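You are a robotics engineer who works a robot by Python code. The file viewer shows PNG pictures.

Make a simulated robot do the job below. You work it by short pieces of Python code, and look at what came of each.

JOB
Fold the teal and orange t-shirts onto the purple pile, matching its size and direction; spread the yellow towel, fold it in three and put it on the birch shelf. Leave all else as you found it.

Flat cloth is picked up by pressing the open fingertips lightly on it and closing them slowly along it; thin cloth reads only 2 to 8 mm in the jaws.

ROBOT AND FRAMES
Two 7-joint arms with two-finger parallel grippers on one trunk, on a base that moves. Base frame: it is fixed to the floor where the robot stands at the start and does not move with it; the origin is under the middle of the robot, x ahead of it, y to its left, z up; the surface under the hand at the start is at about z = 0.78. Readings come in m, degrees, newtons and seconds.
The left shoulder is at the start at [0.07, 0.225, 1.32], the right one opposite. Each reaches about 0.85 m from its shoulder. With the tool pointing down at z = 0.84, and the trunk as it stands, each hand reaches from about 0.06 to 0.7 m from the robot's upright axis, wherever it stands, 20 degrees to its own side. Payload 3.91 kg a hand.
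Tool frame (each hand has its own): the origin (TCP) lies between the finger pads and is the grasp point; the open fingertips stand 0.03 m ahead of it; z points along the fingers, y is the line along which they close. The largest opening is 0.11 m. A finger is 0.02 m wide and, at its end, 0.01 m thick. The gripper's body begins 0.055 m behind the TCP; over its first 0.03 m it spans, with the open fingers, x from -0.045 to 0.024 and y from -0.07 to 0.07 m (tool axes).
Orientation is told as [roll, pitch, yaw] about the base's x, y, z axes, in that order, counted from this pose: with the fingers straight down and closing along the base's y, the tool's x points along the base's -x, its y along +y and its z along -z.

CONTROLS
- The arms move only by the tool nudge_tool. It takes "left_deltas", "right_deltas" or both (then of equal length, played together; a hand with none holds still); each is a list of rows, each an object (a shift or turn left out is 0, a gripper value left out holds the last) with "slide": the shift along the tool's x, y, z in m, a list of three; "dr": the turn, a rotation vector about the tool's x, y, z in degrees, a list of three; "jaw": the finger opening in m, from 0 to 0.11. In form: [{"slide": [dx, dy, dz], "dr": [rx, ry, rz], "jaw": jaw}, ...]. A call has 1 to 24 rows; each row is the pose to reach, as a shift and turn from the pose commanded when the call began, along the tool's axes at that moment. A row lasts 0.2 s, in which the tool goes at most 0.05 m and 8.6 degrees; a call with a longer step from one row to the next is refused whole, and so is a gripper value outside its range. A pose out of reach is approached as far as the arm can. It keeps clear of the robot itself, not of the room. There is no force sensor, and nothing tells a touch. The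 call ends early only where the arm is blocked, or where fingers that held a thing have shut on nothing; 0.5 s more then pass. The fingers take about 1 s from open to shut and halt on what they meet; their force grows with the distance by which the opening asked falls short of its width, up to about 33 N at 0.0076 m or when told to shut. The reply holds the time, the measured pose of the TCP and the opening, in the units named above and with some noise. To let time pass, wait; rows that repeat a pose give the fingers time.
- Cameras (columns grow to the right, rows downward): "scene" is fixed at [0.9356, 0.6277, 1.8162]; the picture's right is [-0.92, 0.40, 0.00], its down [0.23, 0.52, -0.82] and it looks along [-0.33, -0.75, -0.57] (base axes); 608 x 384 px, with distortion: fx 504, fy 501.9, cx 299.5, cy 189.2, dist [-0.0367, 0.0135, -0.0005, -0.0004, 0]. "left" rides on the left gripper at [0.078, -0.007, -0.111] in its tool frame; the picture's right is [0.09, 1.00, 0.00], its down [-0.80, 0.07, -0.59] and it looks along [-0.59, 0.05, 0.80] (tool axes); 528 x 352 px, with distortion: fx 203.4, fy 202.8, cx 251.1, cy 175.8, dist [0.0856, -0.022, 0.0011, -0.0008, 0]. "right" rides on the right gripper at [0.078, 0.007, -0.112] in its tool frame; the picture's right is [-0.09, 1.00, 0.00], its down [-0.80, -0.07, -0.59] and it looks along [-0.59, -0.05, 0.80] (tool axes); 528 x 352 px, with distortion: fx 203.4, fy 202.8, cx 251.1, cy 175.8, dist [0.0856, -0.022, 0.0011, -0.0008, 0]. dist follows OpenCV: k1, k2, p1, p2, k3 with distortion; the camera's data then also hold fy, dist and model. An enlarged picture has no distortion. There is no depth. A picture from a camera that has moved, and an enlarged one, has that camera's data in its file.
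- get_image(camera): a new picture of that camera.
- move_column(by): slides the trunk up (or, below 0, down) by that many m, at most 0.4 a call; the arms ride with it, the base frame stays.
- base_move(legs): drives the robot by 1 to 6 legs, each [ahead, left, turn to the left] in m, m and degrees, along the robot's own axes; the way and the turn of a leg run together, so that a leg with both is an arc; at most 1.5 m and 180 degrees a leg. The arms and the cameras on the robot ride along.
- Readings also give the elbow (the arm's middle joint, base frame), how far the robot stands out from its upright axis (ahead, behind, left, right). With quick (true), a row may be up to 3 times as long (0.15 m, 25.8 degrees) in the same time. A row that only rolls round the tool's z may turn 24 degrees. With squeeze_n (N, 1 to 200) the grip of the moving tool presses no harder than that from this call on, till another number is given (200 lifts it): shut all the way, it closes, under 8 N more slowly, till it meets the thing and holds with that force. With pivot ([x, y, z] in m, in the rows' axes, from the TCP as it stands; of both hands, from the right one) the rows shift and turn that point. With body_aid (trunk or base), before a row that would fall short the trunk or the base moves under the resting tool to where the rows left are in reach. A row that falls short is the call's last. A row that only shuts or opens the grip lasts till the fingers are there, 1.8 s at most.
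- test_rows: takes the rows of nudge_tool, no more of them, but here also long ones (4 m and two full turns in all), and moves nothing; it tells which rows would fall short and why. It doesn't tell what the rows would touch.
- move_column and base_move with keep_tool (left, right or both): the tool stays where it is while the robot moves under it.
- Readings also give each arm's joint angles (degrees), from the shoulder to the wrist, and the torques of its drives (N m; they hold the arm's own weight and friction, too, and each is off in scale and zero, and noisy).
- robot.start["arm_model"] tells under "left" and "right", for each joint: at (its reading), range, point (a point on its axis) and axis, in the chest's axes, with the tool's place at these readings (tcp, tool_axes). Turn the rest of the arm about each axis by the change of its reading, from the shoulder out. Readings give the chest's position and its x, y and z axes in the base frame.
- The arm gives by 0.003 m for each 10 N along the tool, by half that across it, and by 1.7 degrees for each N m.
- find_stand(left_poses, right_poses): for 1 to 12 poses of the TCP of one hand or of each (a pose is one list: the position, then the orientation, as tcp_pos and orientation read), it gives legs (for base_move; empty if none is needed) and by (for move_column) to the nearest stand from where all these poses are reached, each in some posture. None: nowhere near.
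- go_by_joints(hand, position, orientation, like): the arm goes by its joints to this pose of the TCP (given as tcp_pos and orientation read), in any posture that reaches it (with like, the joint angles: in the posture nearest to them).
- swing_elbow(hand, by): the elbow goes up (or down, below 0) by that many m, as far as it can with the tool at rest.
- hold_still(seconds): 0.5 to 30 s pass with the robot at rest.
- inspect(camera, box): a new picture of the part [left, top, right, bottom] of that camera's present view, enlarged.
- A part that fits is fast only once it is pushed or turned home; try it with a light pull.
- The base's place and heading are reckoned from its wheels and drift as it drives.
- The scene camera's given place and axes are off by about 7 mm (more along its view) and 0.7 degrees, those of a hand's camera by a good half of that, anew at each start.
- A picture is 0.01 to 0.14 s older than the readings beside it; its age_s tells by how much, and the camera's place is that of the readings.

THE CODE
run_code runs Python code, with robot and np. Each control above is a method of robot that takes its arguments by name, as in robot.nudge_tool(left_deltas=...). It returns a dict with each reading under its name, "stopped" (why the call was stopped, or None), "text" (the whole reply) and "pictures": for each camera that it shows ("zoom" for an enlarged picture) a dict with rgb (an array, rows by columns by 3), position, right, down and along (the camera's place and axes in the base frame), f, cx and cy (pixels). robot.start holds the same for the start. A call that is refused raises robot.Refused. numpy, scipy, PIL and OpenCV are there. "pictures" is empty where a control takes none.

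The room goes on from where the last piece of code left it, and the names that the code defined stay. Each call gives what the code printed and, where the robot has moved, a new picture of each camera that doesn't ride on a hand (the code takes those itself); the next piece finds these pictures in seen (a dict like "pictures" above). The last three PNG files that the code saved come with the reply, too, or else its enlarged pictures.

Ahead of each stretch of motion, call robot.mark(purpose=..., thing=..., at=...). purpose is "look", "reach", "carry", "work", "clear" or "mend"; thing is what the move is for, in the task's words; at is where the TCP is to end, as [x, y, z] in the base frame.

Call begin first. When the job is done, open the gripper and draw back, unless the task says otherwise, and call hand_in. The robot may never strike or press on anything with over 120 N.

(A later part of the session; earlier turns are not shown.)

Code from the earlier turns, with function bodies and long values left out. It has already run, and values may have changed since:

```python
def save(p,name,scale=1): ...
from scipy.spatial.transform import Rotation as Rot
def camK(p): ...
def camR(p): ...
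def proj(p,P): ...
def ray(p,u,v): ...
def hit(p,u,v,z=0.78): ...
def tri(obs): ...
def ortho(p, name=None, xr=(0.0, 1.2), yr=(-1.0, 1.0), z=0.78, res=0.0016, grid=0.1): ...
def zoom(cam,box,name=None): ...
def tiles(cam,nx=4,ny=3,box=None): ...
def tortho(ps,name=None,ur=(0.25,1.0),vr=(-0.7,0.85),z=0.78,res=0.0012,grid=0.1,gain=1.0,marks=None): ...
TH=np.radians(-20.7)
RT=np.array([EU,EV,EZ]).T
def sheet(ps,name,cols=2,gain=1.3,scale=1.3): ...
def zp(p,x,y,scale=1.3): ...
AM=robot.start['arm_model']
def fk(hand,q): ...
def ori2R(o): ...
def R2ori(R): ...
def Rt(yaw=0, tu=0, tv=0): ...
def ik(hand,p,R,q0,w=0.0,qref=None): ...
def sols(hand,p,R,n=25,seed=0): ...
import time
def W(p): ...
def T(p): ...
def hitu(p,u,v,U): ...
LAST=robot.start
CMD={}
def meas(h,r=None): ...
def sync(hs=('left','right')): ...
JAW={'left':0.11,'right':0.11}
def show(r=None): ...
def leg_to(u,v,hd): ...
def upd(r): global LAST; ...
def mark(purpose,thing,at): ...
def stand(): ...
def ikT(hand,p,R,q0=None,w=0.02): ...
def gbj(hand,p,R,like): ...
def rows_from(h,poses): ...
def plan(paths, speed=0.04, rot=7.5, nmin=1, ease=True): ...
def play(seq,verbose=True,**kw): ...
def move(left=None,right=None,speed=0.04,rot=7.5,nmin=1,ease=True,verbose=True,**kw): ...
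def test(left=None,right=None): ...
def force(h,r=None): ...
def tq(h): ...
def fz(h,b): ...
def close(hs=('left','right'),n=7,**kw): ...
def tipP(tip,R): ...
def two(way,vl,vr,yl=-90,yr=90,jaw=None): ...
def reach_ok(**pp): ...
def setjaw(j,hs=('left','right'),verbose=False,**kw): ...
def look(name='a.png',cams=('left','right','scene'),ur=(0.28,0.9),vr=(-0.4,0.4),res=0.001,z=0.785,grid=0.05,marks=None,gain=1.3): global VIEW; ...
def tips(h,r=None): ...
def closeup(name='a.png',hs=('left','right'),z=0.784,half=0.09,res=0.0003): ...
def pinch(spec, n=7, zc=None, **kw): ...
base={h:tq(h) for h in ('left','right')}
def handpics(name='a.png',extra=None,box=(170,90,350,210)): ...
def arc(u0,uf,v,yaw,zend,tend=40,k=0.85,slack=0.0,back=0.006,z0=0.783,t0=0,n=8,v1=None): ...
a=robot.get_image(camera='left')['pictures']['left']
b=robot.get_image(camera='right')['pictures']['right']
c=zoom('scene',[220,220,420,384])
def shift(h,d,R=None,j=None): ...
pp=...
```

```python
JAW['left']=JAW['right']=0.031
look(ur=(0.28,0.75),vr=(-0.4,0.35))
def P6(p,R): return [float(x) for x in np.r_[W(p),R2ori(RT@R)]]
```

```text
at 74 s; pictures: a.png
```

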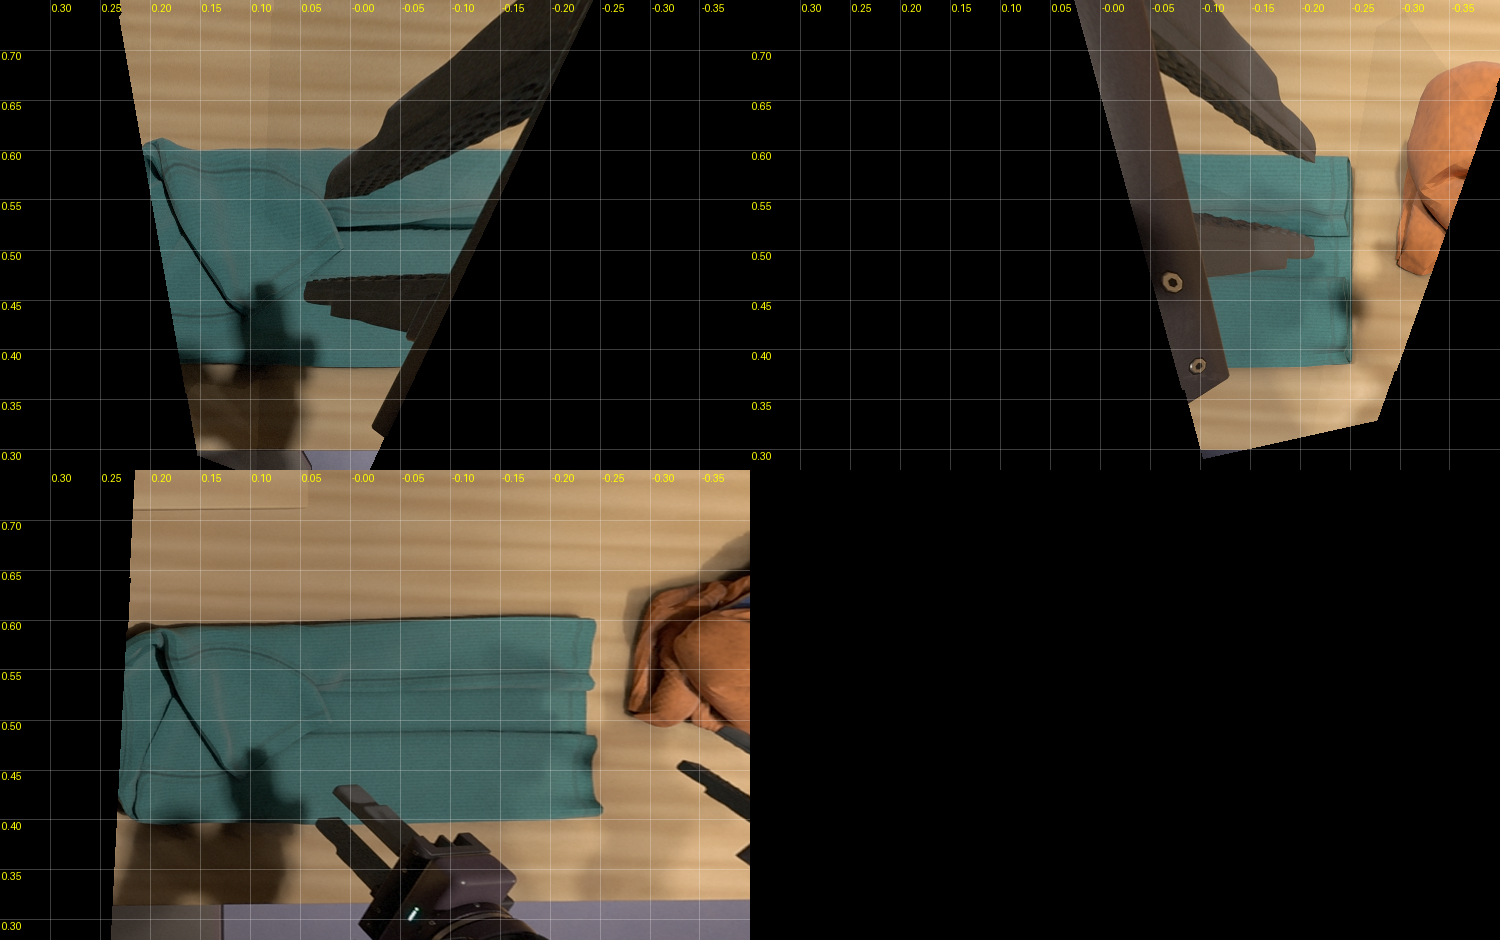

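```python
def cur_stand():
    b=LAST['robot x, y, heading']; p=T([b[0],b[1],0]); return np.array([p[0],p[1],b[2]-np.degrees(TH),LAST['chest position'][2]])
def Rz(a): return Rot.from_euler('z',a,degrees=True).as_matrix()
def rel(st,p,R):
    c=cur_stand(); M=Rz(c[2]-st[2])
    return M@(np.array(p,float)-[st[0],st[1],st[3]])+[c[0],c[1],c[3]], M@R
def vtest(steps,quiet=False):
    # steps: list of (stand, leftpose, rightpose); pose=(p,R) or None
    args={}
    for k,h in ((1,'left'),(2,'right')):
        s=[];last=(CMD[h][0],CMD[h][1])
        for stp in steps:
            if stp[k] is not None: last=rel(stp[0],stp[k][0],stp[k][1])
            s.append((last[0],last[1],JAW[h]))
        args[h+'_deltas']=rows_from(h,s)
    try: t=robot.test_rows(**args)['text']
    except robot.Refused as ex: t='refused '+str(ex)
    if not quiet: print(t[:260].replace('with body_aid the robot looks for a place from which the rows are in reach',''))
    return t.startswith('every')
def TP(u,v,z,yaw,tu=0,tv=0):
    R=Rt(yaw,tu,tv); return (tipP([u,v,z],R),R)
def foldsteps(s1,s2,yl,un=0.415,uf=0.555,tn=20,tf=0,te=25,vm1=-0.17):
    dv=s2[1]-s1[1]
    st=[(s1,TP(0.58,-0.05,0.93,(yl-90)/2,10),TP(0.42,-0.27,0.90,20,20)),
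        (s1,TP(uf,-0.245,0.84,yl,tf,5),TP(un,-0.245,0.84,0,tn,5)),
        (s1,TP(uf,-0.245,0.785,yl,tf,5),TP(un,-0.245,0.785,0,tn,5)),
        (s1,TP(uf,vm1,0.94,yl,tf,-10),TP(un,vm1,0.94,0,tn,-10)),
        (s2,TP(uf,0.21,0.81,yl,tf,-te),TP(un,0.21,0.81,0,tn,-te)),
        (s2,TP(uf,0.23,0.86,yl,tf,-te),TP(un,0.23,0.86,0,tn,-te))]
    return st
for yl in (0,-179):
  for hd in (0,-20,-35):
    for ub,vb in ((0.02,-0.14),(0.02,-0.05),(0.02,0.03)):
        s1=(ub,vb,hd,1.28); s2=(ub,vb+0.33,hd,1.28)
        print(yl,hd,ub,vb,end=': '); vtest(foldsteps(s1,s2,yl))
```

```text
0 0 0.02 -0.14: left hand would fall short: row 1, 2, 3, 4, 5 (row 1: the arm would meet the robot's body; short by 0.211 m and 39.0 degrees; another posture of the arm reaches the last pose; )
right ha
0 0 0.02 -0.05: left hand would fall short: row 1, 2, 3, 4, 5, 6 (row 1: the arm would meet the robot's body; short by 0.247 m and 42.0 degrees; another posture of the arm reaches the last pose; )
right
0 0 0.02 0.03: left hand would fall short: row 1, 2, 3, 4, 5, 6 (row 1: the arm would meet the robot's body; short by 0.298 m and 43.0 degrees; another posture of the arm reaches the last pose; )
right
0 -20 0.02 -0.14: left hand would fall short: row 1, 2, 3, 4, 5, 6 (row 1: the arm would meet the robot's body; short by 0.144 m and 40.0 degrees; another posture of the arm reaches the last pose; )
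right
0 -20 0.02 -0.05: left hand would fall short: row 1, 2, 3, 4, 5, 6 (row 1: the arm would meet the robot's body; short by 0.173 m and 51.0 degrees; another posture of the arm reaches the last pose; )
right
0 -20 0.02 0.03: left hand would fall short: row 1, 2, 3, 4, 5, 6 (row 1: the arm would meet the robot's body; short by 0.205 m and 55.0 degrees; another posture of the arm reaches the last pose; )
right
0 -35 0.02 -0.14: left hand would fall short: row 1, 2, 3, 4, 5, 6 (row 1: the arm would meet the robot's body; short by 0.176 m and 49.0 degrees; another posture of the arm reaches the last pose; )
right
0 -35 0.02 -0.05: left hand would fall short: row 1, 2, 3, 4, 5, 6 (row 1: the arm would meet the robot's body; short by 0.154 m and 50.0 degrees; another posture of the arm reaches the last pose; )
right
0 -35 0.02 0.03: left hand would fall short: row 1, 2, 3, 4, 5 (row 1: the arm would meet the robot's body; short by 0.174 m and 59.0 degrees; another posture of the arm reaches the last pose; )
right ha
-179 0 0.02 -0.14: left hand would fall short: row 1, 2, 3, 4 (row 1: the arm would meet the robot's body; short by 0.162 m and 35.0 degrees; another posture of the arm reaches the last pose; )
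right hand 
-179 0 0.02 -0.05: left hand would fall short: row 1, 2, 3, 4, 5, 6 (row 1: the arm would meet the robot's body; short by 0.157 m and 30.0 degrees; another posture of the arm reaches the last pose; )
right
-179 0 0.02 0.03: left hand would fall short: row 1, 2, 3, 4, 5, 6 (row 1: the arm would meet the robot's body; short by 0.171 m and 29.0 degrees; another posture of the arm reaches the last pose; )
right
-179 -20 0.02 -0.14: left hand would fall short: row 1, 5, 6 (row 1: the arm would meet the robot's body; short by 0.167 m and 28.0 degrees; another posture of the arm reaches the last pose; )
right hand wou
-179 -20 0.02 -0.05: left hand would fall short: row 1, 4, 5, 6 (row 1: the arm would meet the robot's body; short by 0.148 m and 26.0 degrees; another posture of the arm reaches the last pose; )
right hand 
-179 -20 0.02 0.03: left hand would fall short: row 1, 2, 3, 4, 5, 6 (row 1: the arm would meet the robot's body; short by 0.143 m and 23.0 degrees; another posture of the arm reaches the last pose; )
right
-179 -35 0.02 -0.14: left hand would fall short: row 1, 2, 3, 4, 5, 6 (row 1: the arm would meet the robot's body; short by 0.223 m and 24.0 degrees; another posture of the arm reaches the last pose; )
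right
-179 -35 0.02 -0.05: left hand would fall short: row 1, 5, 6 (row 1: the arm would meet the robot's body; short by 0.167 m and 21.0 degrees; another posture of the arm reaches the last pose; )
right hand wou
-179 -35 0.02 0.03: left hand would fall short: row 1, 5, 6 (row 1: the arm would meet the robot's body; short by 0.147 m and 19.0 degrees; another posture of the arm reaches the last pose; )
right hand wou
at 74 s; pictures: scene
```

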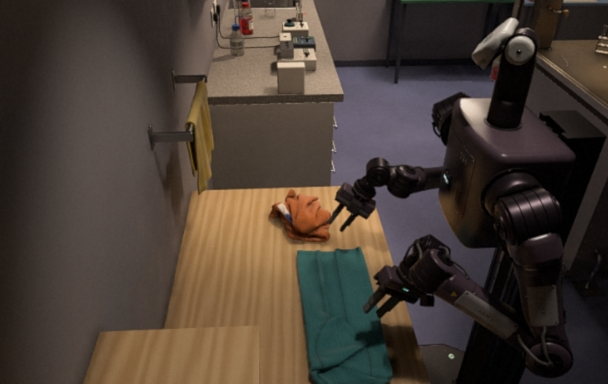

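```python
import re
def vtest(steps,quiet=False):
    args={}
    for k,h in ((1,'left'),(2,'right')):
        s=[];last=(CMD[h][0],CMD[h][1])
        for stp in steps:
            if stp[k] is not None: last=rel(stp[0],stp[k][0],stp[k][1])
            s.append((last[0],last[1],JAW[h]))
        args[h+'_deltas']=rows_from(h,s)
    try: t=robot.test_rows(**args)['text']
    except robot.Refused as ex: t='refused '+str(ex)
    if not quiet: print(' | '.join(re.sub(r'; (another|with|in no|a shift|the trunk).*','',l).replace('hand would fall short','') for l in t.split('\n'))[:330])
    return t.startswith('every')
S0_=(0,0,0,1.28)
NEUT=[(S0_,TP(0.52,0.2,0.88,-90,20),TP(0.50,-0.23,0.88,60,20))]
vtest(NEUT)
for yl in (0,-179):
  for hd in (0,-20,-35):
    for ub,vb in ((0.02,-0.14),(0.02,-0.05),(0.02,0.03)):
        s1=(ub,vb,hd,1.28); s2=(ub,vb+0.33,hd,1.28)
        print(yl,hd,ub,vb,end=': '); vtest(NEUT+foldsteps(s1,s2,yl))
```

```text
every row is in reach
0 0 0.02 -0.14: left : row 2, 3, 4, 5, 6 (row 2: the arm would meet the robot's body; short by 0.071 m and 25.0 degrees | right : row 6 (row 6: the arm would meet the other arm; short by 0.072 m and 7.0 degrees; no clear posture reaches the last pose from here; it does with the base 0.0 m ahead and 0.1 to the left; it does with the tool turned 
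0 0 0.02 -0.05: left : row 2, 3, 4, 5, 6, 7 (row 2: the arm would meet the robot's body; short by 0.128 m and 28.0 degrees | right : row 6, 7 (row 6: the arm would meet the other arm; short by 0.068 m and 7.0 degrees
0 0 0.02 0.03: left : row 2, 3, 4, 5, 6, 7 (row 2: the arm would meet the robot's body; short by 0.189 m and 30.0 degrees | right : row 3, 4, 5 (row 3: the arm would meet the robot's body; short by 0.013 m and 5.0 degrees
0 -20 0.02 -0.14: left : row 2, 3, 4, 5, 6, 7 (row 2: the arm would meet the robot's body; short by 0.046 m and 33.0 degrees | right : row 2, 3, 4, 6, 7 (row 2: the arm would meet the robot's body; short by 0.03 m and 3.0 degrees; no clear posture reaches the last pose from here; it does with the base 0.071 m ahead and 0.071 to the left and the t
0 -20 0.02 -0.05: left : row 2, 3, 4, 5, 6, 7 (row 2: the arm would meet the robot's body; short by 0.031 m and 38.0 degrees
0 -20 0.02 0.03: left : row 2, 3, 4, 5, 6, 7 (row 2: the arm would meet the robot's body; short by 0.022 m and 13.0 degrees | right : row 3, 4, 5 (row 3: the arm would meet the robot's body; short by 0.008 m and 3.0 degrees; the last pose is in reach with the trunk moved by -0.05 m
0 -35 0.02 -0.14: left : row 2, 3, 4, 5, 6, 7 (row 2: the arm would meet the robot's body; short by 0.065 m and 23.0 degrees | right : row 5, 6, 7 (row 5: the arm would meet the robot's body; short by 0.064 m and 6.0 degrees; no clear posture reaches the last pose from here; it does with the base 0.0 m ahead and 0.2 to the left and the trunk move
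0 -35 0.02 -0.05: left : row 2, 3, 4, 5, 6, 7 (row 2: the arm would meet the robot's body; short by 0.076 m and 43.0 degrees | right : row 7 (row 7: the arm would meet the robot's body; short by 0.051 m and 0.0 degrees; no clear posture reaches the last pose from here; it does with the base 0.071 m ahead and 0.071 to the left and the trunk moved 
0 -35 0.02 0.03: left : row 2, 3, 4, 5, 6, 7 (row 2: the arm would meet the robot's body; short by 0.018 m and 19.0 degrees | right : row 3, 4, 5, 6, 7 (row 3: the arm would meet the robot's body; short by 0.042 m and 14.0 degrees; no clear posture reaches the last pose from here; it does with the base -0.071 m ahead and 0.071 to the left; it do
-179 0 0.02 -0.14: left : row 2, 3, 4, 5, 6 (row 2: the arm would meet the robot's body; short by 0.096 m and 33.0 degrees | right : row 5, 6, 7 (row 5: the arm would meet the other arm; short by 0.029 m and 2.0 degrees; no clear posture reaches the last pose from here; it does with the base 0.0 m ahead and 0.1 to the left; it does with the tool t
-179 0 0.02 -0.05: left : row 2, 3, 4, 5, 6, 7 (row 2: the arm would meet the robot's body; short by 0.15 m and 32.0 degrees | right : row 7 (row 7: the arm would meet the other arm; short by 0.036 m and 0.0 degrees
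-179 0 0.02 0.03: left : row 2, 3, 4, 5, 6, 7 (row 2: the arm would meet the robot's body; short by 0.192 m and 31.0 degrees | right : row 3, 4, 5 (row 3: the arm would meet the robot's body; short by 0.013 m and 5.0 degrees
-179 -20 0.02 -0.14: left : row 2, 6, 7 (row 2: the arm would meet the robot's body; short by 0.076 m and 22.0 degrees | right : row 2, 3, 4, 5, 6 (row 2: the arm would meet the robot's body; short by 0.03 m and 3.0 degrees; no clear posture reaches the last pose from here; it does with the base 0.071 m ahead and 0.071 to the left and the trunk move
-179 -20 0.02 -0.05: left : row 2, 5, 6, 7 (row 2: the arm would meet the robot's body; short by 0.04 m and 21.0 degrees | right : row 5, 6, 7 (row 5: the arm would meet the other arm; short by 0.006 m and 0.0 degrees; no clear posture reaches the last pose from here; it does with the base 0.0 m ahead and 0.1 to the left; it does with the tool turne
-179 -20 0.02 0.03: left : row 2, 3, 4, 5, 6, 7 (row 2: the arm would meet the robot's body; short by 0.076 m and 20.0 degrees | right : row 3, 4, 5, 7 (row 3: the arm would meet the robot's body; short by 0.008 m and 3.0 degrees; the last pose is in reach with the trunk moved by -0.05 m
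-179 -35 0.02 -0.14: left : row 2, 5, 6, 7 (row 2: the arm would meet the robot's body; short by 0.195 m and 15.0 degrees | right : row 5, 6, 7 (row 5: the arm would meet the other arm; short by 0.073 m and 6.0 degrees; no clear posture reaches the last pose from here; it does with the base 0.0 m ahead and 0.2 to the left and the trunk moved by 0.15
-179 -35 0.02 -0.05: left : row 2, 6, 7 (row 2: the arm would meet the robot's body; short by 0.117 m and 14.0 degrees | right : row 5, 6, 7 (row 5: the arm would meet the other arm; short by 0.011 m and 1.0 degrees; no clear posture reaches the last pose from here; it does with the base 0.071 m ahead and 0.071 to the left and the trunk moved by 0.1
-179 -35 0.02 0.03: left : row 2, 6, 7 (row 2: the arm would meet the robot's body; short by 0.057 m and 13.0 degrees | right : row 3, 4, 5, 6, 7 (row 3: the arm would meet the robot's body; short by 0.042 m and 14.0 degrees; no clear posture reaches the last pose from here; it does with the base -0.071 m ahead and 0.071 to the left; it does with t
at 74 s; pictures: scene
```

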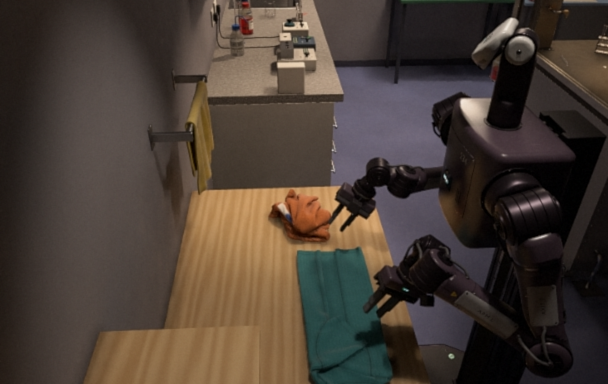

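```python
# fast vectorised model from the zero posture
ZM={}
for h in ('left','right'):
    m=AM[h]; R=np.eye(3); t=np.zeros(3); ax=[];pt=[]
    for i in range(7):
        a=np.array(m['axis'][i]); a=a/np.linalg.norm(a); p=np.array(m['point'][i])
        ax.append(R@a); pt.append(R@p+t)
        Ri=Rot.from_rotvec(a*np.radians(0-m['at'][i])).as_matrix(); t=R@(p-Ri@p)+t; R=R@Ri
    P,Q,_=fk(h,np.zeros(7)); ZM[h]=(np.array(ax),np.array(pt),P,Q,np.array(m['range']))
def fkv(h,Q):
    ax,pt,P0,Q0,rg=ZM[h]; N=len(Q); R=np.tile(np.eye(3),(N,1,1)); t=np.zeros((N,3)); pts=[];axs=[]
    for i in range(7):
        pts.append(R@pt[i]+t); axs.append(R@ax[i])
        Ri=Rot.from_rotvec(np.radians(Q[:,i:i+1])*ax[i]).as_matrix()
        t=np.einsum('nij,nj->ni',R,pt[i]-Ri@pt[i])+t; R=R@Ri
    return R@P0+t,R@Q0,np.stack(pts,1),np.stack(axs,1)
def ikv(h,p,R,N=300,Q=None,it=40,seed=0):
    rg=ZM[h][4]
    if Q is None: Q=np.random.RandomState(seed).uniform(rg[:,0],rg[:,1],(N,7))
    Q=Q.copy()
    for k in range(it):
        P,RR,pts,axs=fkv(h,Q)
        e=np.concatenate([p-P,0.2*Rot.from_matrix(R@RR.transpose(0,2,1)).as_rotvec()],1)
        J=np.concatenate([np.cross(axs,P[:,None]-pts),0.2*axs],2).transpose(0,2,1)
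        lam=1e-3 if k<it-8 else 1e-5
        dq=(J.transpose(0,2,1)@np.linalg.solve(J@J.transpose(0,2,1)+lam*np.eye(6),e[...,None]))[...,0]
        dq*=np.minimum(1,0.5/(np.abs(dq).max(1,keepdims=True)+1e-9))
        Q=np.clip(Q+np.degrees(dq),rg[:,0],rg[:,1])
    ok=np.linalg.norm(e,axis=1)<0.001
    return Q[ok]
def spheres(h,Q):
    P,R,pts,axs=fkv(h,Q); S=[];r=[]
    for f in (0.45,0.7): S.append(pts[:,1]*(1-f)+pts[:,3]*f); r.append(0.05)
    S.append(pts[:,3]); r.append(0.062)
    for f in (0.3,0.55,0.8): S.append(pts[:,3]*(1-f)+pts[:,4]*f); r.append(0.048)
    S.append(pts[:,4]); r.append(0.055); S.append(pts[:,5]); r.append(0.058)
    for o,rr in (([0,0,-0.13],0.045),([-0.01,0.042,-0.08],0.04),([-0.01,-0.042,-0.08],0.04),([0.078,0,-0.115],0.028),([0,0,-0.02],0.025),([0,0,0.015],0.018)):
        S.append(P+R@np.array(o)); r.append(rr)
    return np.stack(S,1),np.array(r)
def bodyclear(S,r):
    d=np.abs(S-np.array([0.0,0,-0.08]))-np.array([0.13,0.135,0.16]); a=np.linalg.norm(np.maximum(d,0),axis=-1)+np.minimum(d.max(-1),0)-r
    d=np.abs(S-np.array([-0.02,0,-0.7]))-np.array([0.07,0.07,0.5]); b=np.linalg.norm(np.maximum(d,0),axis=-1)+np.minimum(d.max(-1),0)-r
    return np.minimum(a,b).min(-1)
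def loc(st,p,R):
    M=Rz(-st[2]); return M@(np.array(p,float)-[st[0],st[1],st[3]]),M@R
def fam(h,st,pose,N=250):
    Q=ikv(h,*loc(st,*pose),N=N)
    if len(Q)==0: return Q,None,None,None
    S,r=spheres(h,Q); c=bodyclear(S,r); rg=ZM[h][4]; m=np.minimum(Q-rg[:,0],rg[:,1]-Q).min(1)
    return Q,S,c,m
RS=spheres('left',np.zeros((1,7)))[1]
def best_pair(st,pl,pr,top=1,N=250):
    a=fam('left',st,pl,N); b=fam('right',st,pr,N)
    if len(a[0])==0 or len(b[0])==0: return None
    D=(np.linalg.norm(a[1][:,None,:,None]-b[1][None,:,None,:],axis=-1)-RS[:,None]-RS[None,:]).min((2,3))
    sc=np.minimum(np.minimum(D,np.minimum(a[2][:,None],b[2][None,:])),np.minimum(a[3][:,None],b[3][None,:])*0.003)
    i,j=np.unravel_index(np.argmax(sc),sc.shape)
    return round(sc[i,j],3),np.round(a[0][i]).astype(int).tolist(),np.round(b[0][j]).astype(int).tolist(),round(D[i,j],3)
q=np.array([[4,-10,8,127,61,-86,-163.]]); print('known limit',bodyclear(*spheres('right',q)))
t0=time.time()
for cz in (1.28,1.40):
 for st in ((0.08,0.10,-43,cz),(0.10,0.10,-55,cz),(0.05,0.0,-30,cz),(0.08,-0.15,0,cz)):
  for yl in (0,-179):
    print(st,yl,best_pair(st,TP(0.555,-0.245,0.785,yl,-5,3),TP(0.415,-0.245,0.785,0,15,3)))
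print(time.time()-t0)
```

```text
known limit [0.00340402]
(0.08, 0.1, -43, 1.28) 0 (np.float64(0.043), [55, -5, -21, 20, -60, -70, 116], [42, 23, -62, 81, -66, -39, 80], np.float64(0.043))
(0.08, 0.1, -43, 1.28) -179 (np.float64(0.044), [55, -5, -22, 20, -60, -69, -63], [55, 26, -82, 83, -60, -28, 90], np.float64(0.078))
(0.1, 0.1, -55, 1.28) 0 (np.float64(0.042), [34, -1, 8, 52, -70, -93, 120], [53, 13, -78, 74, -63, -31, 80], np.float64(0.043))
(0.1, 0.1, -55, 1.28) -179 (np.float64(0.07), [83, 18, -124, 58, -57, 17, 12], [61, 13, -91, 76, -59, -22, 88], np.float64(0.078))
(0.05, 0.0, -30, 1.28) 0 (np.float64(0.038), [59, -7, -38, 17, -70, -57, 121], [10, 9, -25, 92, -65, -72, 62], np.float64(0.043))
(0.05, 0.0, -30, 1.28) -179 (np.float64(0.038), [58, -7, -35, 18, -69, -60, -59], [10, 9, -25, 92, -65, -72, 62], np.float64(0.078))
(0.08, -0.15, 0, 1.28) 0 (np.float64(0.005), [51, -20, -41, 25, -70, -67, 108], [-13, 25, -29, 118, -38, -77, 76], np.float64(0.043))
(0.08, -0.15, 0, 1.28) -179 (np.float64(0.006), [53, -20, -45, 23, -72, -63, -69], [-13, 25, -29, 118, -38, -77, 76], np.float64(0.078))
(0.08, 0.1, -43, 1.4) 0 None
(0.08, 0.1, -43, 1.4) -179 None
(0.1, 0.1, -55, 1.4) 0 (np.float64(0.043), [43, 5, -22, 21, -44, -58, 107], [54, 3, -103, 52, -41, -14, 79], np.float64(0.043))
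(0.1, 0.1, -55, 1.4) -179 (np.float64(0.047), [42, 5, -21, 22, -44, -59, -73], [54, 3, -103, 52, -41, -14, 78], np.float64(0.078))
(0.05, 0.0, -30, 1.4) 0 None
(0.05, 0.0, -30, 1.4) -179 None
(0.08, -0.15, 0, 1.4) 0 None
(0.08, -0.15, 0, 1.4) -179 None
2.351682186126709
at 74 s; pictures: none, as the robot has not moved
```

```python
t0=time.time()
for cz in (1.28,):
 for ub in (0.04,0.12):
  for hd in (-35,-50,-65,-80):
    row=[]
    for dv in (0.1,0.18,0.26,0.34,0.42,0.5):
        st=(ub,dv,hd,cz)
        a=best_pair(st,TP(0.555,0,0.785,-179,-3,3),TP(0.415,0,0.785,0,12,3),N=120)
        b=best_pair(st,TP(0.555,0,0.81,-179,-3,-20),TP(0.415,0,0.81,0,12,-20),N=120)
        row.append('%5s/%5s'%('-' if a is None else '%d'%(a[0]*1000),'-' if b is None else '%d'%(b[0]*1000)))
    print(cz,ub,hd,' '.join(row))
print(time.time()-t0)
```

```text
1.28 0.04 -35    44/   15    54/   41    45/   56     -/   65     -/   24     -/    -
1.28 0.04 -50    10/  -19    32/    5    48/   26    58/   46     -/   59     -/   34
1.28 0.04 -65     -/    -   -12/  -20     4/   -7     6/    7     0/   14     -/   12
1.28 0.04 -80     -/    -     -/    -     -/    -     -/    -     -/    -     -/    -
1.28 0.12 -35    54/   26    68/   44    62/   68    22/   68     -/   42     -/    -
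1.28 0.12 -50    31/   12    56/   32    68/   54    68/   62    40/   68     -/   56
1.28 0.12 -65     4/  -17    25/   10    39/   27    47/   38    48/   49    35/   53
1.28 0.12 -80   -22/  -42    -9/  -21     3/   -4     2/    5     -/    9     -/    4
6.469238519668579
at 74 s; pictures: none, as the robot has not moved
```

```python
def testseq(seq,quiet=False):
    n=len(next(iter(seq.values()))); idx=np.unique(np.round(np.linspace(0,n-1,min(n,24))).astype(int))
    t=robot.test_rows(**{h+'_deltas':rows_from(h,[s[i] for i in idx]) for h,s in seq.items()})['text']
    ok=t.startswith('every')
    if not ok and not quiet: print('TEST(%d rows):'%n,t[:700])
    return ok
def go(left=None,right=None,speed=0.04,rot=7.5,nmin=1,verbose=True,dry=False,**kw):
    paths={h:[(tuple(x)+(None,))[:3] for x in w] for h,w in (('left',left),('right',right)) if w is not None}
    seq=plan(paths,speed,rot,nmin)
    if not testseq(seq): 
        if dry: return False
        raise RuntimeError('not reachable; nothing moved')
    if dry: return True
    return play(seq,verbose,**kw)
def base_to(u,v,hd,**kw):
    upd(robot.base_move(legs=[leg_to(u,v,hd)],**kw)); sync()
    if LAST['stopped']: print(LAST['text'])
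def col_to(z,**kw):
    upd(robot.move_column(by=float(z-LAST['chest position'][2]),**kw)); sync()
mark('reach','teal t-shirt',[0.555,-0.245,0.815])
col_to(1.28); base_to(0.11,0.10,-45); show()
pl=[TP(0.52,-0.13,0.90,-160,10,-8)+(0.04,),TP(0.555,-0.245,0.83,-179,-3,5)+(0.04,)]
pr=[TP(0.34,-0.29,0.88,15,18,-5)+(0.04,),TP(0.415,-0.245,0.83,0,12,5)+(0.04,)]
go(left=pl,right=pr)
closeup(half=0.08)
```

```text
left tcp [ 0.4264 -0.0208  0.9555] z-axis [ 0.39 -0.38 -0.84] x-axis [ 0.64  0.76 -0.04] w 0.0311 q [-18, 19, -15, 144, -84, -90, 22] elbow [0.33 0.33 1.  ] err(mm) [0. 0. 0.]
right tcp [ 0.224  -0.3002  0.9559] z-axis [ 0.35 -0.36 -0.86] x-axis [-0.84 -0.53 -0.12] w 0.0307 q [-27, 22, -20, 142, 41, -80, -86] elbow [-0.15 -0.11  1.02] err(mm) [0. 0. 0.]
base [0.108 0.102] -44.4 chest z 1.2792 t 77.2 stopped None
left tcp [ 0.5569 -0.2477  0.8595] z-axis [-0.05  0.09 -0.99] x-axis [ 1.    0.02 -0.05] w 0.0392 q [32, -11, -10, 62, -21, -101, -100] elbow [0.4  0.05 1.04] err(mm) [ 0.4 -0.1 -0.3]
right tcp [ 0.4077 -0.2482  0.8582] z-axis [ 0.21  0.08 -0.98] x-axis [-0.98  0.02 -0.2 ] w 0.0389 q [5, -7, -26, 97, 45, -96, -62] elbow [ 0.06 -0.11  0.98] err(mm) [-1.1 -0.7 -1. ]
base [0.108 0.102] -44.3 chest z 1.2792 t 81.5 stopped None
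at 81 s; pictures: scene, a.png
```

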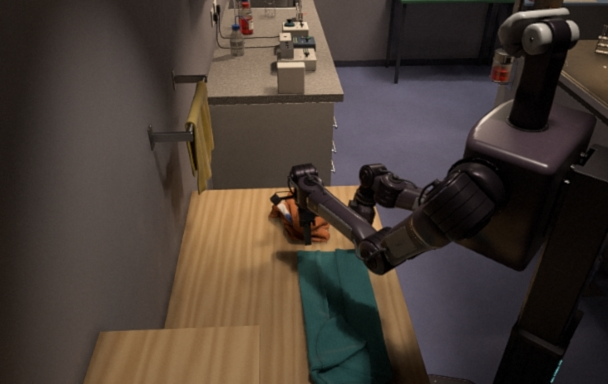

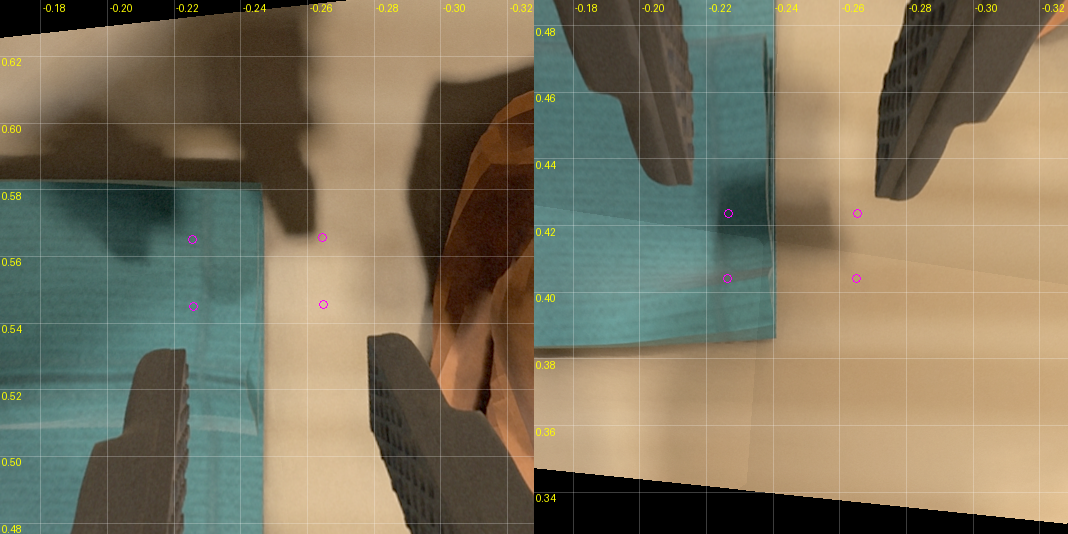

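```python
go(left=[TP(0.555,-0.235,0.795,-179,-3,5)],right=[TP(0.413,-0.235,0.797,0,10,5)],verbose=False)
base={h:tq(h) for h in ('left','right')}
go(left=[TP(0.555,-0.235,0.779,-179,-3,5)],right=[TP(0.413,-0.235,0.780,0,10,5)],speed=0.008)
print({h:fz(h,base[h]) for h in base})
pinch({'left':[0,1,0],'right':[0,1,0]})
handpics()
```

```text
TEST(1 rows): right hand would fall short: row 1 (row 1: the arm would meet the robot's body; short by 0.014 m and 1.0 degrees; another posture of the arm reaches the last pose; with body_aid the robot looks for a place from which the rows are in reach)
Traceback (most recent call last):
  File "code30", line 2, in <module>
    go(left=[TP(0.555,-0.235,0.795,-179,-3,5)],right=[TP(0.413,-0.235,0.797,0,10,5)],verbose=False)
    ~~^^^^^^^^^^^^^^^^^^^^^^^^^^^^^^^^^^^^^^^^^^^^^^^^^^^^^^^^^^^^^^^^^^^^^^^^^^^^^^^^^^^^^^^^^^^^^
  File "code29", line 13, in go
    raise RuntimeError('not reachable; nothing moved')
RuntimeError: not reachable; nothing moved
at 81 s; pictures: scene
```

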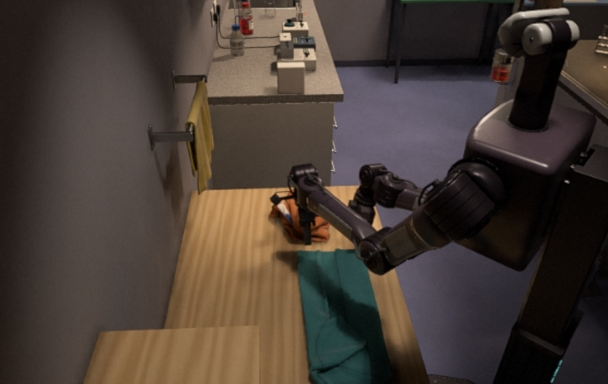

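```python
Q,S,c,m=fam('right',cur_stand(),CMD['right'],N=200)
o=np.argsort(Q[:,4])
for i in o[::max(1,len(o)//14)]: print(np.round(Q[i]).astype(int),np.round(S[i,2],3),round(c[i],3))
mark('reach','teal t-shirt',[0.413,-0.235,0.812])
r=upd(robot.swing_elbow(hand='right',by=0.08)); show()
```

```text
[  12  -22   10   86  -84 -100   33] [ 0.144 -0.116 -0.269] -0.037
[ 40  22 -51  86 -84 -42  87] [ 0.26  -0.319 -0.209] 0.083
[ 43  24 -57  87 -81 -38  89] [ 0.269 -0.328 -0.196] 0.088
[ 10 -20   7  88 -78 -99  29] [ 0.138 -0.122 -0.273] -0.033
[ 52  27 -69  88 -76 -30  94] [ 0.288 -0.342 -0.165] 0.096
[ 59  28 -79  90 -70 -24  98] [ 0.303 -0.348 -0.136] 0.1
[ 65  29 -88  91 -66 -20 101] [ 0.314 -0.349 -0.113] 0.102
[  81   26 -109   93  -54   -9  110] [ 0.339 -0.338 -0.049] 0.102
[  92   21 -126   95  -42   -2  119] [ 0.353 -0.313  0.002] 0.094
[  99   15 -136   96  -33    2  126] [ 0.358 -0.287  0.035] 0.085
[ 106    7 -147   97  -22    5  134] [ 0.359 -0.25   0.066] 0.071
[  2 -11 -16  98   8 -94 -36] [ 0.098 -0.163 -0.292] -0.004
[  4  -9 -21  97  27 -95 -49] [ 0.105 -0.168 -0.292] -0.0
[  7  -8 -26  93  51 -96 -67] [ 0.123 -0.172 -0.29 ] 0.001
[  15   -6  -33   86   84 -100  -93] [ 0.161 -0.18  -0.281] 0.007
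[  15   -6  -33   86   84 -100  -93] [ 0.161 -0.18  -0.281] 0.007
left tcp [ 0.5573 -0.2478  0.8593] z-axis [-0.05  0.09 -0.99] x-axis [ 1.    0.02 -0.05] w 0.0392 q [31, -11, -10, 62, -21, -101, -100] elbow [0.4  0.05 1.04] err(mm) [ 0.7 -0.2 -0.5]
right tcp [ 0.4079 -0.2486  0.8581] z-axis [ 0.21  0.08 -0.97] x-axis [-0.98  0.02 -0.21] w 0.0389 q [11, -5, -32, 91, 74, -99, -83] elbow [ 0.08 -0.13  0.99] err(mm) [-0.9 -1.  -1.1]
base [0.108 0.102] -44.3 chest z 1.2796 t 82.5 stopped None
at 83 s; pictures: scene
```

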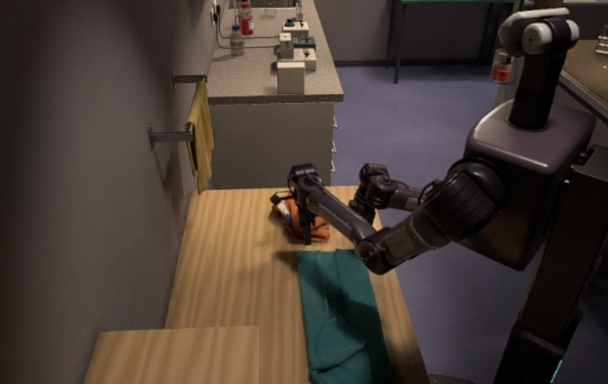

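```python
def famB(h,pose,st=None,j3=-90,yawpref=None):
    st=cur_stand() if st is None else st
    Q,S,c,m=fam(h,st,pose[:2],N=300)
    k=(Q[:,4]<0)&(Q[:,1]<95)&(c>0.02)
    Q=Q[k]; sc=np.abs(Q[:,2]-j3)+np.maximum(0,12-m[k])*5
    return Q[np.argmin(sc)]
def jpath(h,q1,n=9):
    q0=np.array(LAST[h+'_joint angles']); st=cur_stand()
    Q=q0+np.outer(np.linspace(0,1,n),q1-q0); P,R,pts,_=fkv(h,Q); M=Rz(st[2]); o=np.array([st[0],st[1],st[3]])
    for i in range(n): print('  tip',np.round(M@(P[i]+0.03*R[i][:,2])+o,2),'z',np.round(M@R[i][:,2],2),'elbow',np.round(M@pts[i,3]+o,2))
Q,S,c,m=fam('left',cur_stand(),CMD['left'],N=200)
o=np.argsort(Q[:,2])
for i in o[::max(1,len(o)//14)]: print(np.round(Q[i]).astype(int),np.round(S[i,2],3),round(c[i],3))
qr=famB('right',TP(0.40,-0.245,0.86,0,10,5),j3=-85); print(np.round(qr)); jpath('right',qr)
```

```text
[  93   -7 -147   53  -44   38   27] [0.363 0.182 0.002] 0.05
[  93   -7 -146   53  -45   38   26] [0.364 0.182 0.001] 0.051
[  85   -3 -127   44  -64   26    8] [ 0.363  0.195 -0.035] 0.055
[ 75  -2 -97  32 -80   0 -10] [ 0.355  0.197 -0.077] 0.053
[ 72  -2 -84  28 -83 -13 -16] [ 0.351  0.196 -0.09 ] 0.052
[  38  -13  -25   50   53  -99 -160] [ 0.262  0.154 -0.216] 0.014
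[  41  -15  -24   44   64  -97 -172] [ 0.271  0.142 -0.203] 0.011
[  41  -15  -24   44   65  -97 -172] [ 0.271  0.142 -0.203] 0.011
[  33  -10  -18   60   12 -100 -126] [ 0.242  0.169 -0.237] 0.018
[ 47 -21 -14  33  78 -88 172] [ 0.285  0.117 -0.175] 0.005
[ 47 -21 -14  33  78 -88 172] [ 0.285  0.117 -0.175] 0.005
[ 47 -21 -14  33  78 -88 172] [ 0.285  0.117 -0.174] 0.005
[ 47 -21 -14  33  78 -88 172] [ 0.285  0.117 -0.174] 0.005
[  34  -11   -8   58  -25 -100  -96] [ 0.247  0.169 -0.233] 0.018
[ 48  -8  -6  36 -75 -92 -49] [ 0.3    0.183 -0.184] 0.034
[ 38 -11  -3  51 -51 -99 -74] [ 0.265  0.17  -0.218] 0.022
[ 69.  30. -88.  95. -71. -17. 106.]
  tip [ 0.41 -0.24  0.83] z [ 0.21  0.08 -0.97] elbow [ 0.08 -0.13  0.99]
  tip [ 0.46 -0.3   0.88] z [ 0.28 -0.24 -0.93] elbow [ 0.09 -0.17  1.  ]
  tip [ 0.53 -0.33  0.94] z [ 0.45 -0.44 -0.78] elbow [ 0.1  -0.21  1.02]
  tip [ 0.59 -0.31  1.  ] z [ 0.64 -0.47 -0.6 ] elbow [ 0.1  -0.24  1.04]
  tip [ 0.63 -0.26  1.02] z [ 0.79 -0.35 -0.5 ] elbow [ 0.11 -0.28  1.06]
  tip [ 0.63 -0.21  1.  ] z [ 0.84 -0.15 -0.53] elbow [ 0.11 -0.31  1.09]
  tip [ 0.59 -0.19  0.95] z [ 0.74  0.02 -0.67] elbow [ 0.1  -0.34  1.12]
  tip [ 0.51 -0.2   0.89] z [ 0.51  0.1  -0.85] elbow [ 0.1  -0.36  1.15]
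  tip [ 0.4  -0.25  0.86] z [ 0.17  0.09 -0.98] elbow [ 0.09 -0.38  1.19]
at 83 s; pictures: none, as the robot has not moved
```

```python
pl=TP(0.555,-0.20,0.87,-179,-3,5)
ql=famB('left',pl,j3=-120); print(np.round(ql)); jpath('left',ql)
r=upd(robot.swing_elbow(hand='left',by=0.18)); show(); print(r['text'][-200:])
```

```text
[  92.   11. -119.   66.  -69.   17.   12.]
  tip [ 0.55 -0.24  0.83] z [-0.05  0.08 -1.  ] elbow [0.4  0.06 1.04]
  tip [ 0.56 -0.34  0.89] z [ 0.21 -0.19 -0.96] elbow [0.42 0.04 1.06]
  tip [ 0.54 -0.41  0.95] z [ 0.3  -0.44 -0.85] elbow [0.45 0.03 1.09]
  tip [ 0.5  -0.45  0.98] z [ 0.25 -0.61 -0.76] elbow [0.47 0.02 1.11]
  tip [ 0.45 -0.46  0.97] z [ 0.12 -0.66 -0.74] elbow [0.49 0.02 1.14]
  tip [ 0.43 -0.43  0.94] z [ 0.01 -0.59 -0.81] elbow [0.51 0.02 1.18]
  tip [ 0.45 -0.38  0.9 ] z [-0.04 -0.41 -0.91] elbow [0.53 0.02 1.21]
  tip [ 0.49 -0.29  0.87] z [-0.05 -0.17 -0.98] elbow [0.54 0.03 1.24]
  tip [ 0.56 -0.2   0.87] z [-0.05  0.09 -0.99] elbow [0.56 0.04 1.28]
left tcp [ 0.5578 -0.2485  0.859 ] z-axis [-0.05  0.09 -0.99] x-axis [ 1.    0.02 -0.05] w 0.0392 q [50, -7, -10, 34, -84, -87, -39] elbow [0.46 0.02 1.1 ] err(mm) [ 1.3 -0.8 -0.8]
right tcp [ 0.4079 -0.2481  0.8578] z-axis [ 0.2   0.08 -0.98] x-axis [-0.98  0.02 -0.2 ] w 0.0389 q [11, -5, -33, 91, 74, -99, -83] elbow [ 0.08 -0.13  0.99] err(mm) [-0.8 -0.6 -1.4]
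base [0.108 0.102] -44.3 chest z 1.2794 t 84.3 stopped None
ading: [0.1367, 0.0573, -65.0]
stands out: [0.65, 0.26, 0.29, 0.28]
chest position: [0.1405, 0.0515, 1.2794]
chest axes: [[0.4251, -0.9051, -0.0044], [0.9051, 0.4251, -0.0002], [0.0021, -0.0039, 1.0]]
at 84 s; pictures: scene
```

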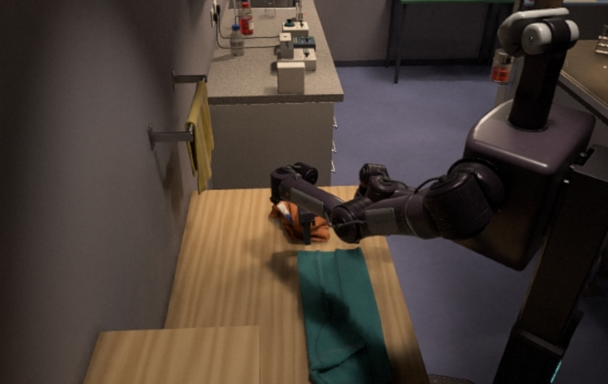

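```python
pl=TP(0.60,-0.13,0.88,-179,-3,5)
ql=famB('left',pl,j3=-115); print(np.round(ql)); jpath('left',ql,5)
mark('mend','teal t-shirt',pl[0])
gbj('left',pl[0],pl[1],ql); show()
pr=TP(0.39,-0.26,0.86,0,10,5)
qr=famB('right',pr,j3=-100); print(np.round(qr))
gbj('right',pr[0],pr[1],qr); show()
```

```text
[  92.   27. -115.   77.  -72.   11.    6.]
  tip [ 0.55 -0.24  0.83] z [-0.05  0.08 -1.  ] elbow [0.46 0.02 1.11]
  tip [ 0.6  -0.31  0.92] z [ 0.16 -0.16 -0.97] elbow [0.5  0.03 1.15]
  tip [ 0.61 -0.33  0.96] z [ 0.2  -0.28 -0.94] elbow [0.54 0.04 1.19]
  tip [ 0.6  -0.27  0.93] z [ 0.12 -0.19 -0.98] elbow [0.57 0.07 1.24]
  tip [ 0.6  -0.13  0.88] z [-0.05  0.09 -0.99] elbow [0.59 0.11 1.28]
Traceback (most recent call last):
  File "code34", line 5, in <module>
    gbj('left',pl[0],pl[1],ql); show()
    ~~~^^^^^^^^^^^^^^^^^^^^^^^
  File "code9", line 14, in gbj
    r=upd(robot.go_by_joints(hand=hand,position=[float(x) for x in W(p)],orientation=[float(x) for x in R2ori(RT@R)],like=[float(x) for x in like]))
          ~~~~~~~~~~~~~~~~~~^^^^^^^^^^^^^^^^^^^^^^^^^^^^^^^^^^^^^^^^^^^^^^^^^^^^^^^^^^^^^^^^^^^^^^^^^^^^^^^^^^^^^^^^^^^^^^^^^^^^^^^^^^^^^^^^^^^^^^^
Refused: it found no way there; nothing moved
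at 84 s; pictures: scene
```

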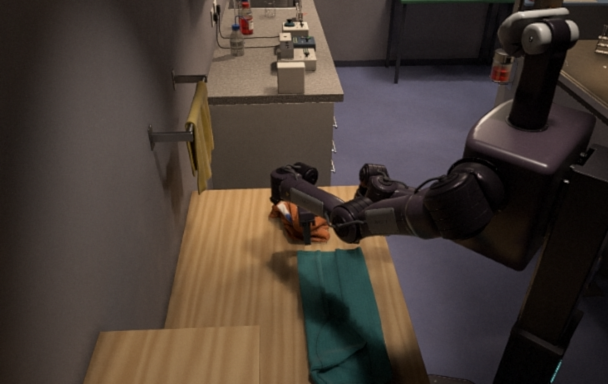

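```python
pl=TP(0.66,-0.12,0.87,-179,-3,5)
go(left=[pl])
pr=TP(0.39,-0.26,0.86,0,10,5)
qr=famB('right',pr,j3=-100); print(np.round(qr))
try:
    gbj('right',pr[0],pr[1],qr); show()
except robot.Refused as ex: print(ex)
```

```text
left tcp [ 0.6615 -0.1229  0.9001] z-axis [-0.05  0.09 -1.  ] x-axis [ 1.    0.02 -0.05] w 0.0392 q [31, -9, 20, 74, -54, -116, -96] elbow [0.41 0.07 1.03] err(mm) [-0.1 -0.3  0.3]
right tcp [ 0.4081 -0.2479  0.858 ] z-axis [ 0.2   0.08 -0.98] x-axis [-0.98  0.02 -0.2 ] w 0.0389 q [11, -5, -33, 91, 74, -99, -83] elbow [ 0.08 -0.13  0.99] err(mm) [-0.7 -0.3 -1.2]
base [0.108 0.102] -44.3 chest z 1.2797 t 86.6 stopped None
[ 78.  33. -99.  97. -64. -11. 108.]
left tcp [ 0.6607 -0.1233  0.9003] z-axis [-0.05  0.09 -0.99] x-axis [ 1.    0.02 -0.05] w 0.0392 q [31, -9, 20, 74, -54, -116, -96] elbow [0.41 0.07 1.03] err(mm) [-0.8 -0.7  0.5]
right tcp [ 0.3847 -0.2625  0.8891] z-axis [ 0.17  0.09 -0.98] x-axis [-0.99  0.01 -0.17] w 0.0389 q [75, 34, -96, 99, -66, -13, 108] elbow [ 0.08 -0.39  1.21] err(mm) [-0.1  0.1 -0.3]
base [0.108 0.102] -44.3 chest z 1.28 t 92.3 stopped None
at 92 s; pictures: scene
```

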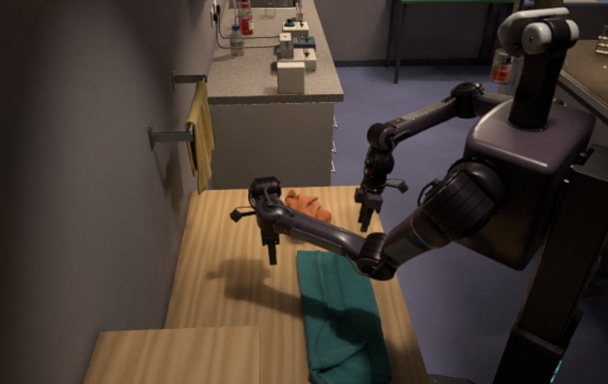

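```python
pl=TP(0.575,-0.215,0.86,-179,-3,5)
ql=famB('left',pl,j3=-120); print(np.round(ql)); jpath('left',ql,7)
try:
    gbj('left',pl[0],pl[1],ql); show()
except robot.Refused as ex: print(ex)
```

```text
[  89.    7. -121.   56.  -68.   20.    7.]
  tip [ 0.65 -0.12  0.87] z [-0.05  0.08 -1.  ] elbow [0.41 0.07 1.03]
  tip [ 0.64 -0.29  0.97] z [ 0.21 -0.27 -0.94] elbow [0.44 0.05 1.07]
  tip [ 0.55 -0.4   1.02] z [ 0.21 -0.53 -0.82] elbow [0.47 0.03 1.1 ]
  tip [ 0.46 -0.44  1.  ] z [ 0.07 -0.59 -0.8 ] elbow [0.49 0.02 1.14]
  tip [ 0.43 -0.4   0.94] z [-0.04 -0.46 -0.89] elbow [0.51 0.01 1.18]
  tip [ 0.48 -0.32  0.87] z [-0.07 -0.2  -0.98] elbow [0.53 0.01 1.22]
  tip [ 0.58 -0.21  0.86] z [-0.05  0.09 -0.99] elbow [0.54 0.02 1.27]
left tcp [ 0.577  -0.2173  0.8896] z-axis [-0.05  0.09 -0.99] x-axis [ 1.    0.02 -0.05] w 0.0392 q [90, 9, -118, 60, -70, 17, 8] elbow [0.55 0.03 1.27] err(mm) [ 0.4  0.3 -0.2]
right tcp [ 0.3846 -0.2627  0.8891] z-axis [ 0.17  0.09 -0.98] x-axis [-0.99  0.01 -0.17] w 0.0389 q [75, 34, -96, 100, -67, -13, 108] elbow [ 0.08 -0.39  1.21] err(mm) [-0.2 -0.1 -0.3]
base [0.108 0.102] -44.3 chest z 1.2784 t 97.5 stopped None
at 98 s; pictures: scene
```

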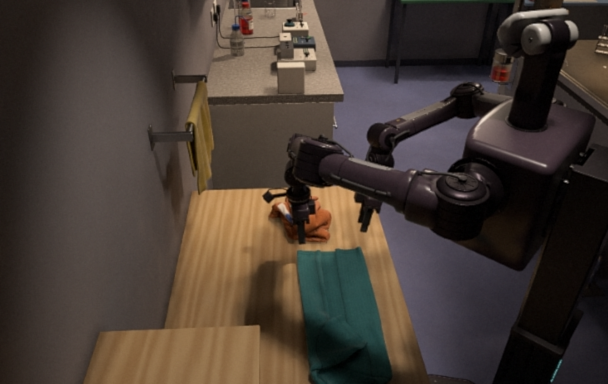

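```python
s1=cur_stand()
for dvb in (0.0,0.1,0.2,0.28):
    s2=s1+np.array([0,dvb,0,0])
    st=[(s1,TP(0.555,-0.235,0.78,-179,-3,5),TP(0.413,-0.235,0.78,0,10,5)),
        (s1,TP(0.555,-0.13,0.95,-179,-3,-10),TP(0.413,-0.13,0.95,0,10,-10)),
        (s2,TP(0.555,0.21,0.81,-179,-3,-25),TP(0.413,0.21,0.81,0,10,-25)),
        (s2,TP(0.555,0.23,0.86,-179,-3,-25),TP(0.413,0.23,0.86,0,10,-25)),
        (s2,TP(0.555,0.0,0.85,-179,-3,8),TP(0.413,0.0,0.85,0,10,8)),
        (s2,TP(0.555,0.0,0.78,-179,-3,8),TP(0.413,0.0,0.78,0,10,8))]
    print(dvb,end=' '); vtest(st)
mark('reach','teal t-shirt',[0.555,-0.235,0.812])
go(left=[TP(0.558,-0.233,0.82,-179,-3,5),TP(0.555,-0.235,0.797,-179,-3,5)],right=[TP(0.41,-0.238,0.82,0,10,5),TP(0.413,-0.235,0.799,0,10,5)])
base={h:tq(h) for h in ('left','right')}
closeup(half=0.06,res=0.0002)
```

```text
0.0 right : row 3, 4, 5 (row 3: the arm would meet the robot's body; short by 0.27 m and 10.0 degrees
0.1 right : row 3, 4, 5 (row 3: the arm would meet the robot's body; short by 0.177 m and 9.0 degrees
0.2 right : row 3, 4, 5 (row 3: the arm would meet the robot's body; short by 0.092 m and 7.0 degrees
0.28 left : row 6 (row 6: joint 3 at its end (1 is at the shoulder); short by 0.067 m and 0.0 degrees | right : row 3, 4 (row 3: the arm would meet the robot's body; short by 0.02 m and 2.0 degrees
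left tcp [ 0.5564 -0.2381  0.8266] z-axis [-0.05  0.09 -0.99] x-axis [ 1.    0.02 -0.05] w 0.0392 q [81, 0, -122, 45, -65, 18, 6] elbow [ 0.52 -0.    1.22] err(mm) [-0.2 -0.5 -0.2]
right tcp [ 0.4077 -0.2371  0.8284] z-axis [ 0.17  0.09 -0.98] x-axis [-0.99  0.01 -0.17] w 0.0389 q [70, 26, -100, 90, -60, -16, 105] elbow [ 0.11 -0.37  1.18] err(mm) [-0.1  0.5 -0. ]
base [0.108 0.102] -44.3 chest z 1.2792 t 98.4 stopped None
at 98 s; pictures: scene, a.png
```

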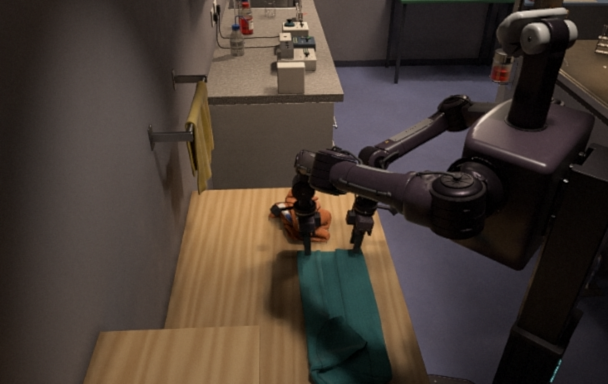

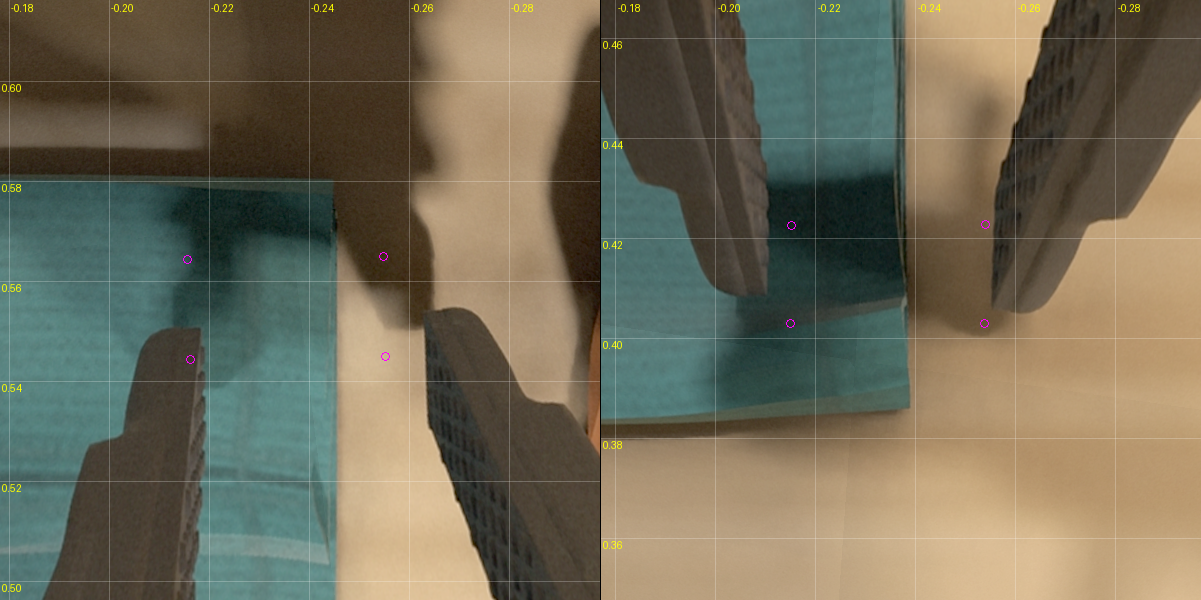

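```python
go(left=[TP(0.555,-0.233,0.779,-179,-3,5)],right=[TP(0.413,-0.233,0.780,0,10,5)],speed=0.008)
print({h:fz(h,base[h]) for h in base})
pinch({'left':[0,1,0],'right':[0,1,0]})
handpics()
```

```text
left tcp [ 0.5563 -0.2365  0.8121] z-axis [-0.05  0.09 -1.  ] x-axis [ 1.    0.02 -0.05] w 0.0389 q [79, -1, -123, 42, -64, 18, 5] elbow [ 0.51 -0.01  1.21] err(mm) [-0.3 -0.9  3.3]
right tcp [ 0.4072 -0.236   0.8135] z-axis [ 0.17  0.08 -0.98] x-axis [-0.98  0.01 -0.17] w 0.0389 q [68, 25, -100, 87, -58, -17, 104] elbow [ 0.11 -0.37  1.17] err(mm) [-0.6 -0.4  4.1]
base [0.108 0.102] -44.4 chest z 1.2796 t 99.4 stopped None
{'left': 7.551778142551997, 'right': 8.350573339610378}
left tcp [ 0.5561 -0.2202  0.813 ] z-axis [-0.05  0.08 -1.  ] x-axis [ 1.    0.02 -0.05] w 0.0041 q [80, 4, -121, 50, -63, 15, 6] elbow [0.53 0.01 1.22] err(mm) [-0.4 -2.1  4.3]
right tcp [ 0.4086 -0.2195  0.8141] z-axis [ 0.18  0.08 -0.98] x-axis [-0.98  0.01 -0.18] w 0.0033 q [68, 24, -100, 89, -58, -19, 106] elbow [ 0.12 -0.36  1.17] err(mm) [ 0.8 -1.5  4.8]
base [0.108 0.102] -44.3 chest z 1.2792 t 101.9 stopped None
at 102 s; pictures: scene, a.png
```

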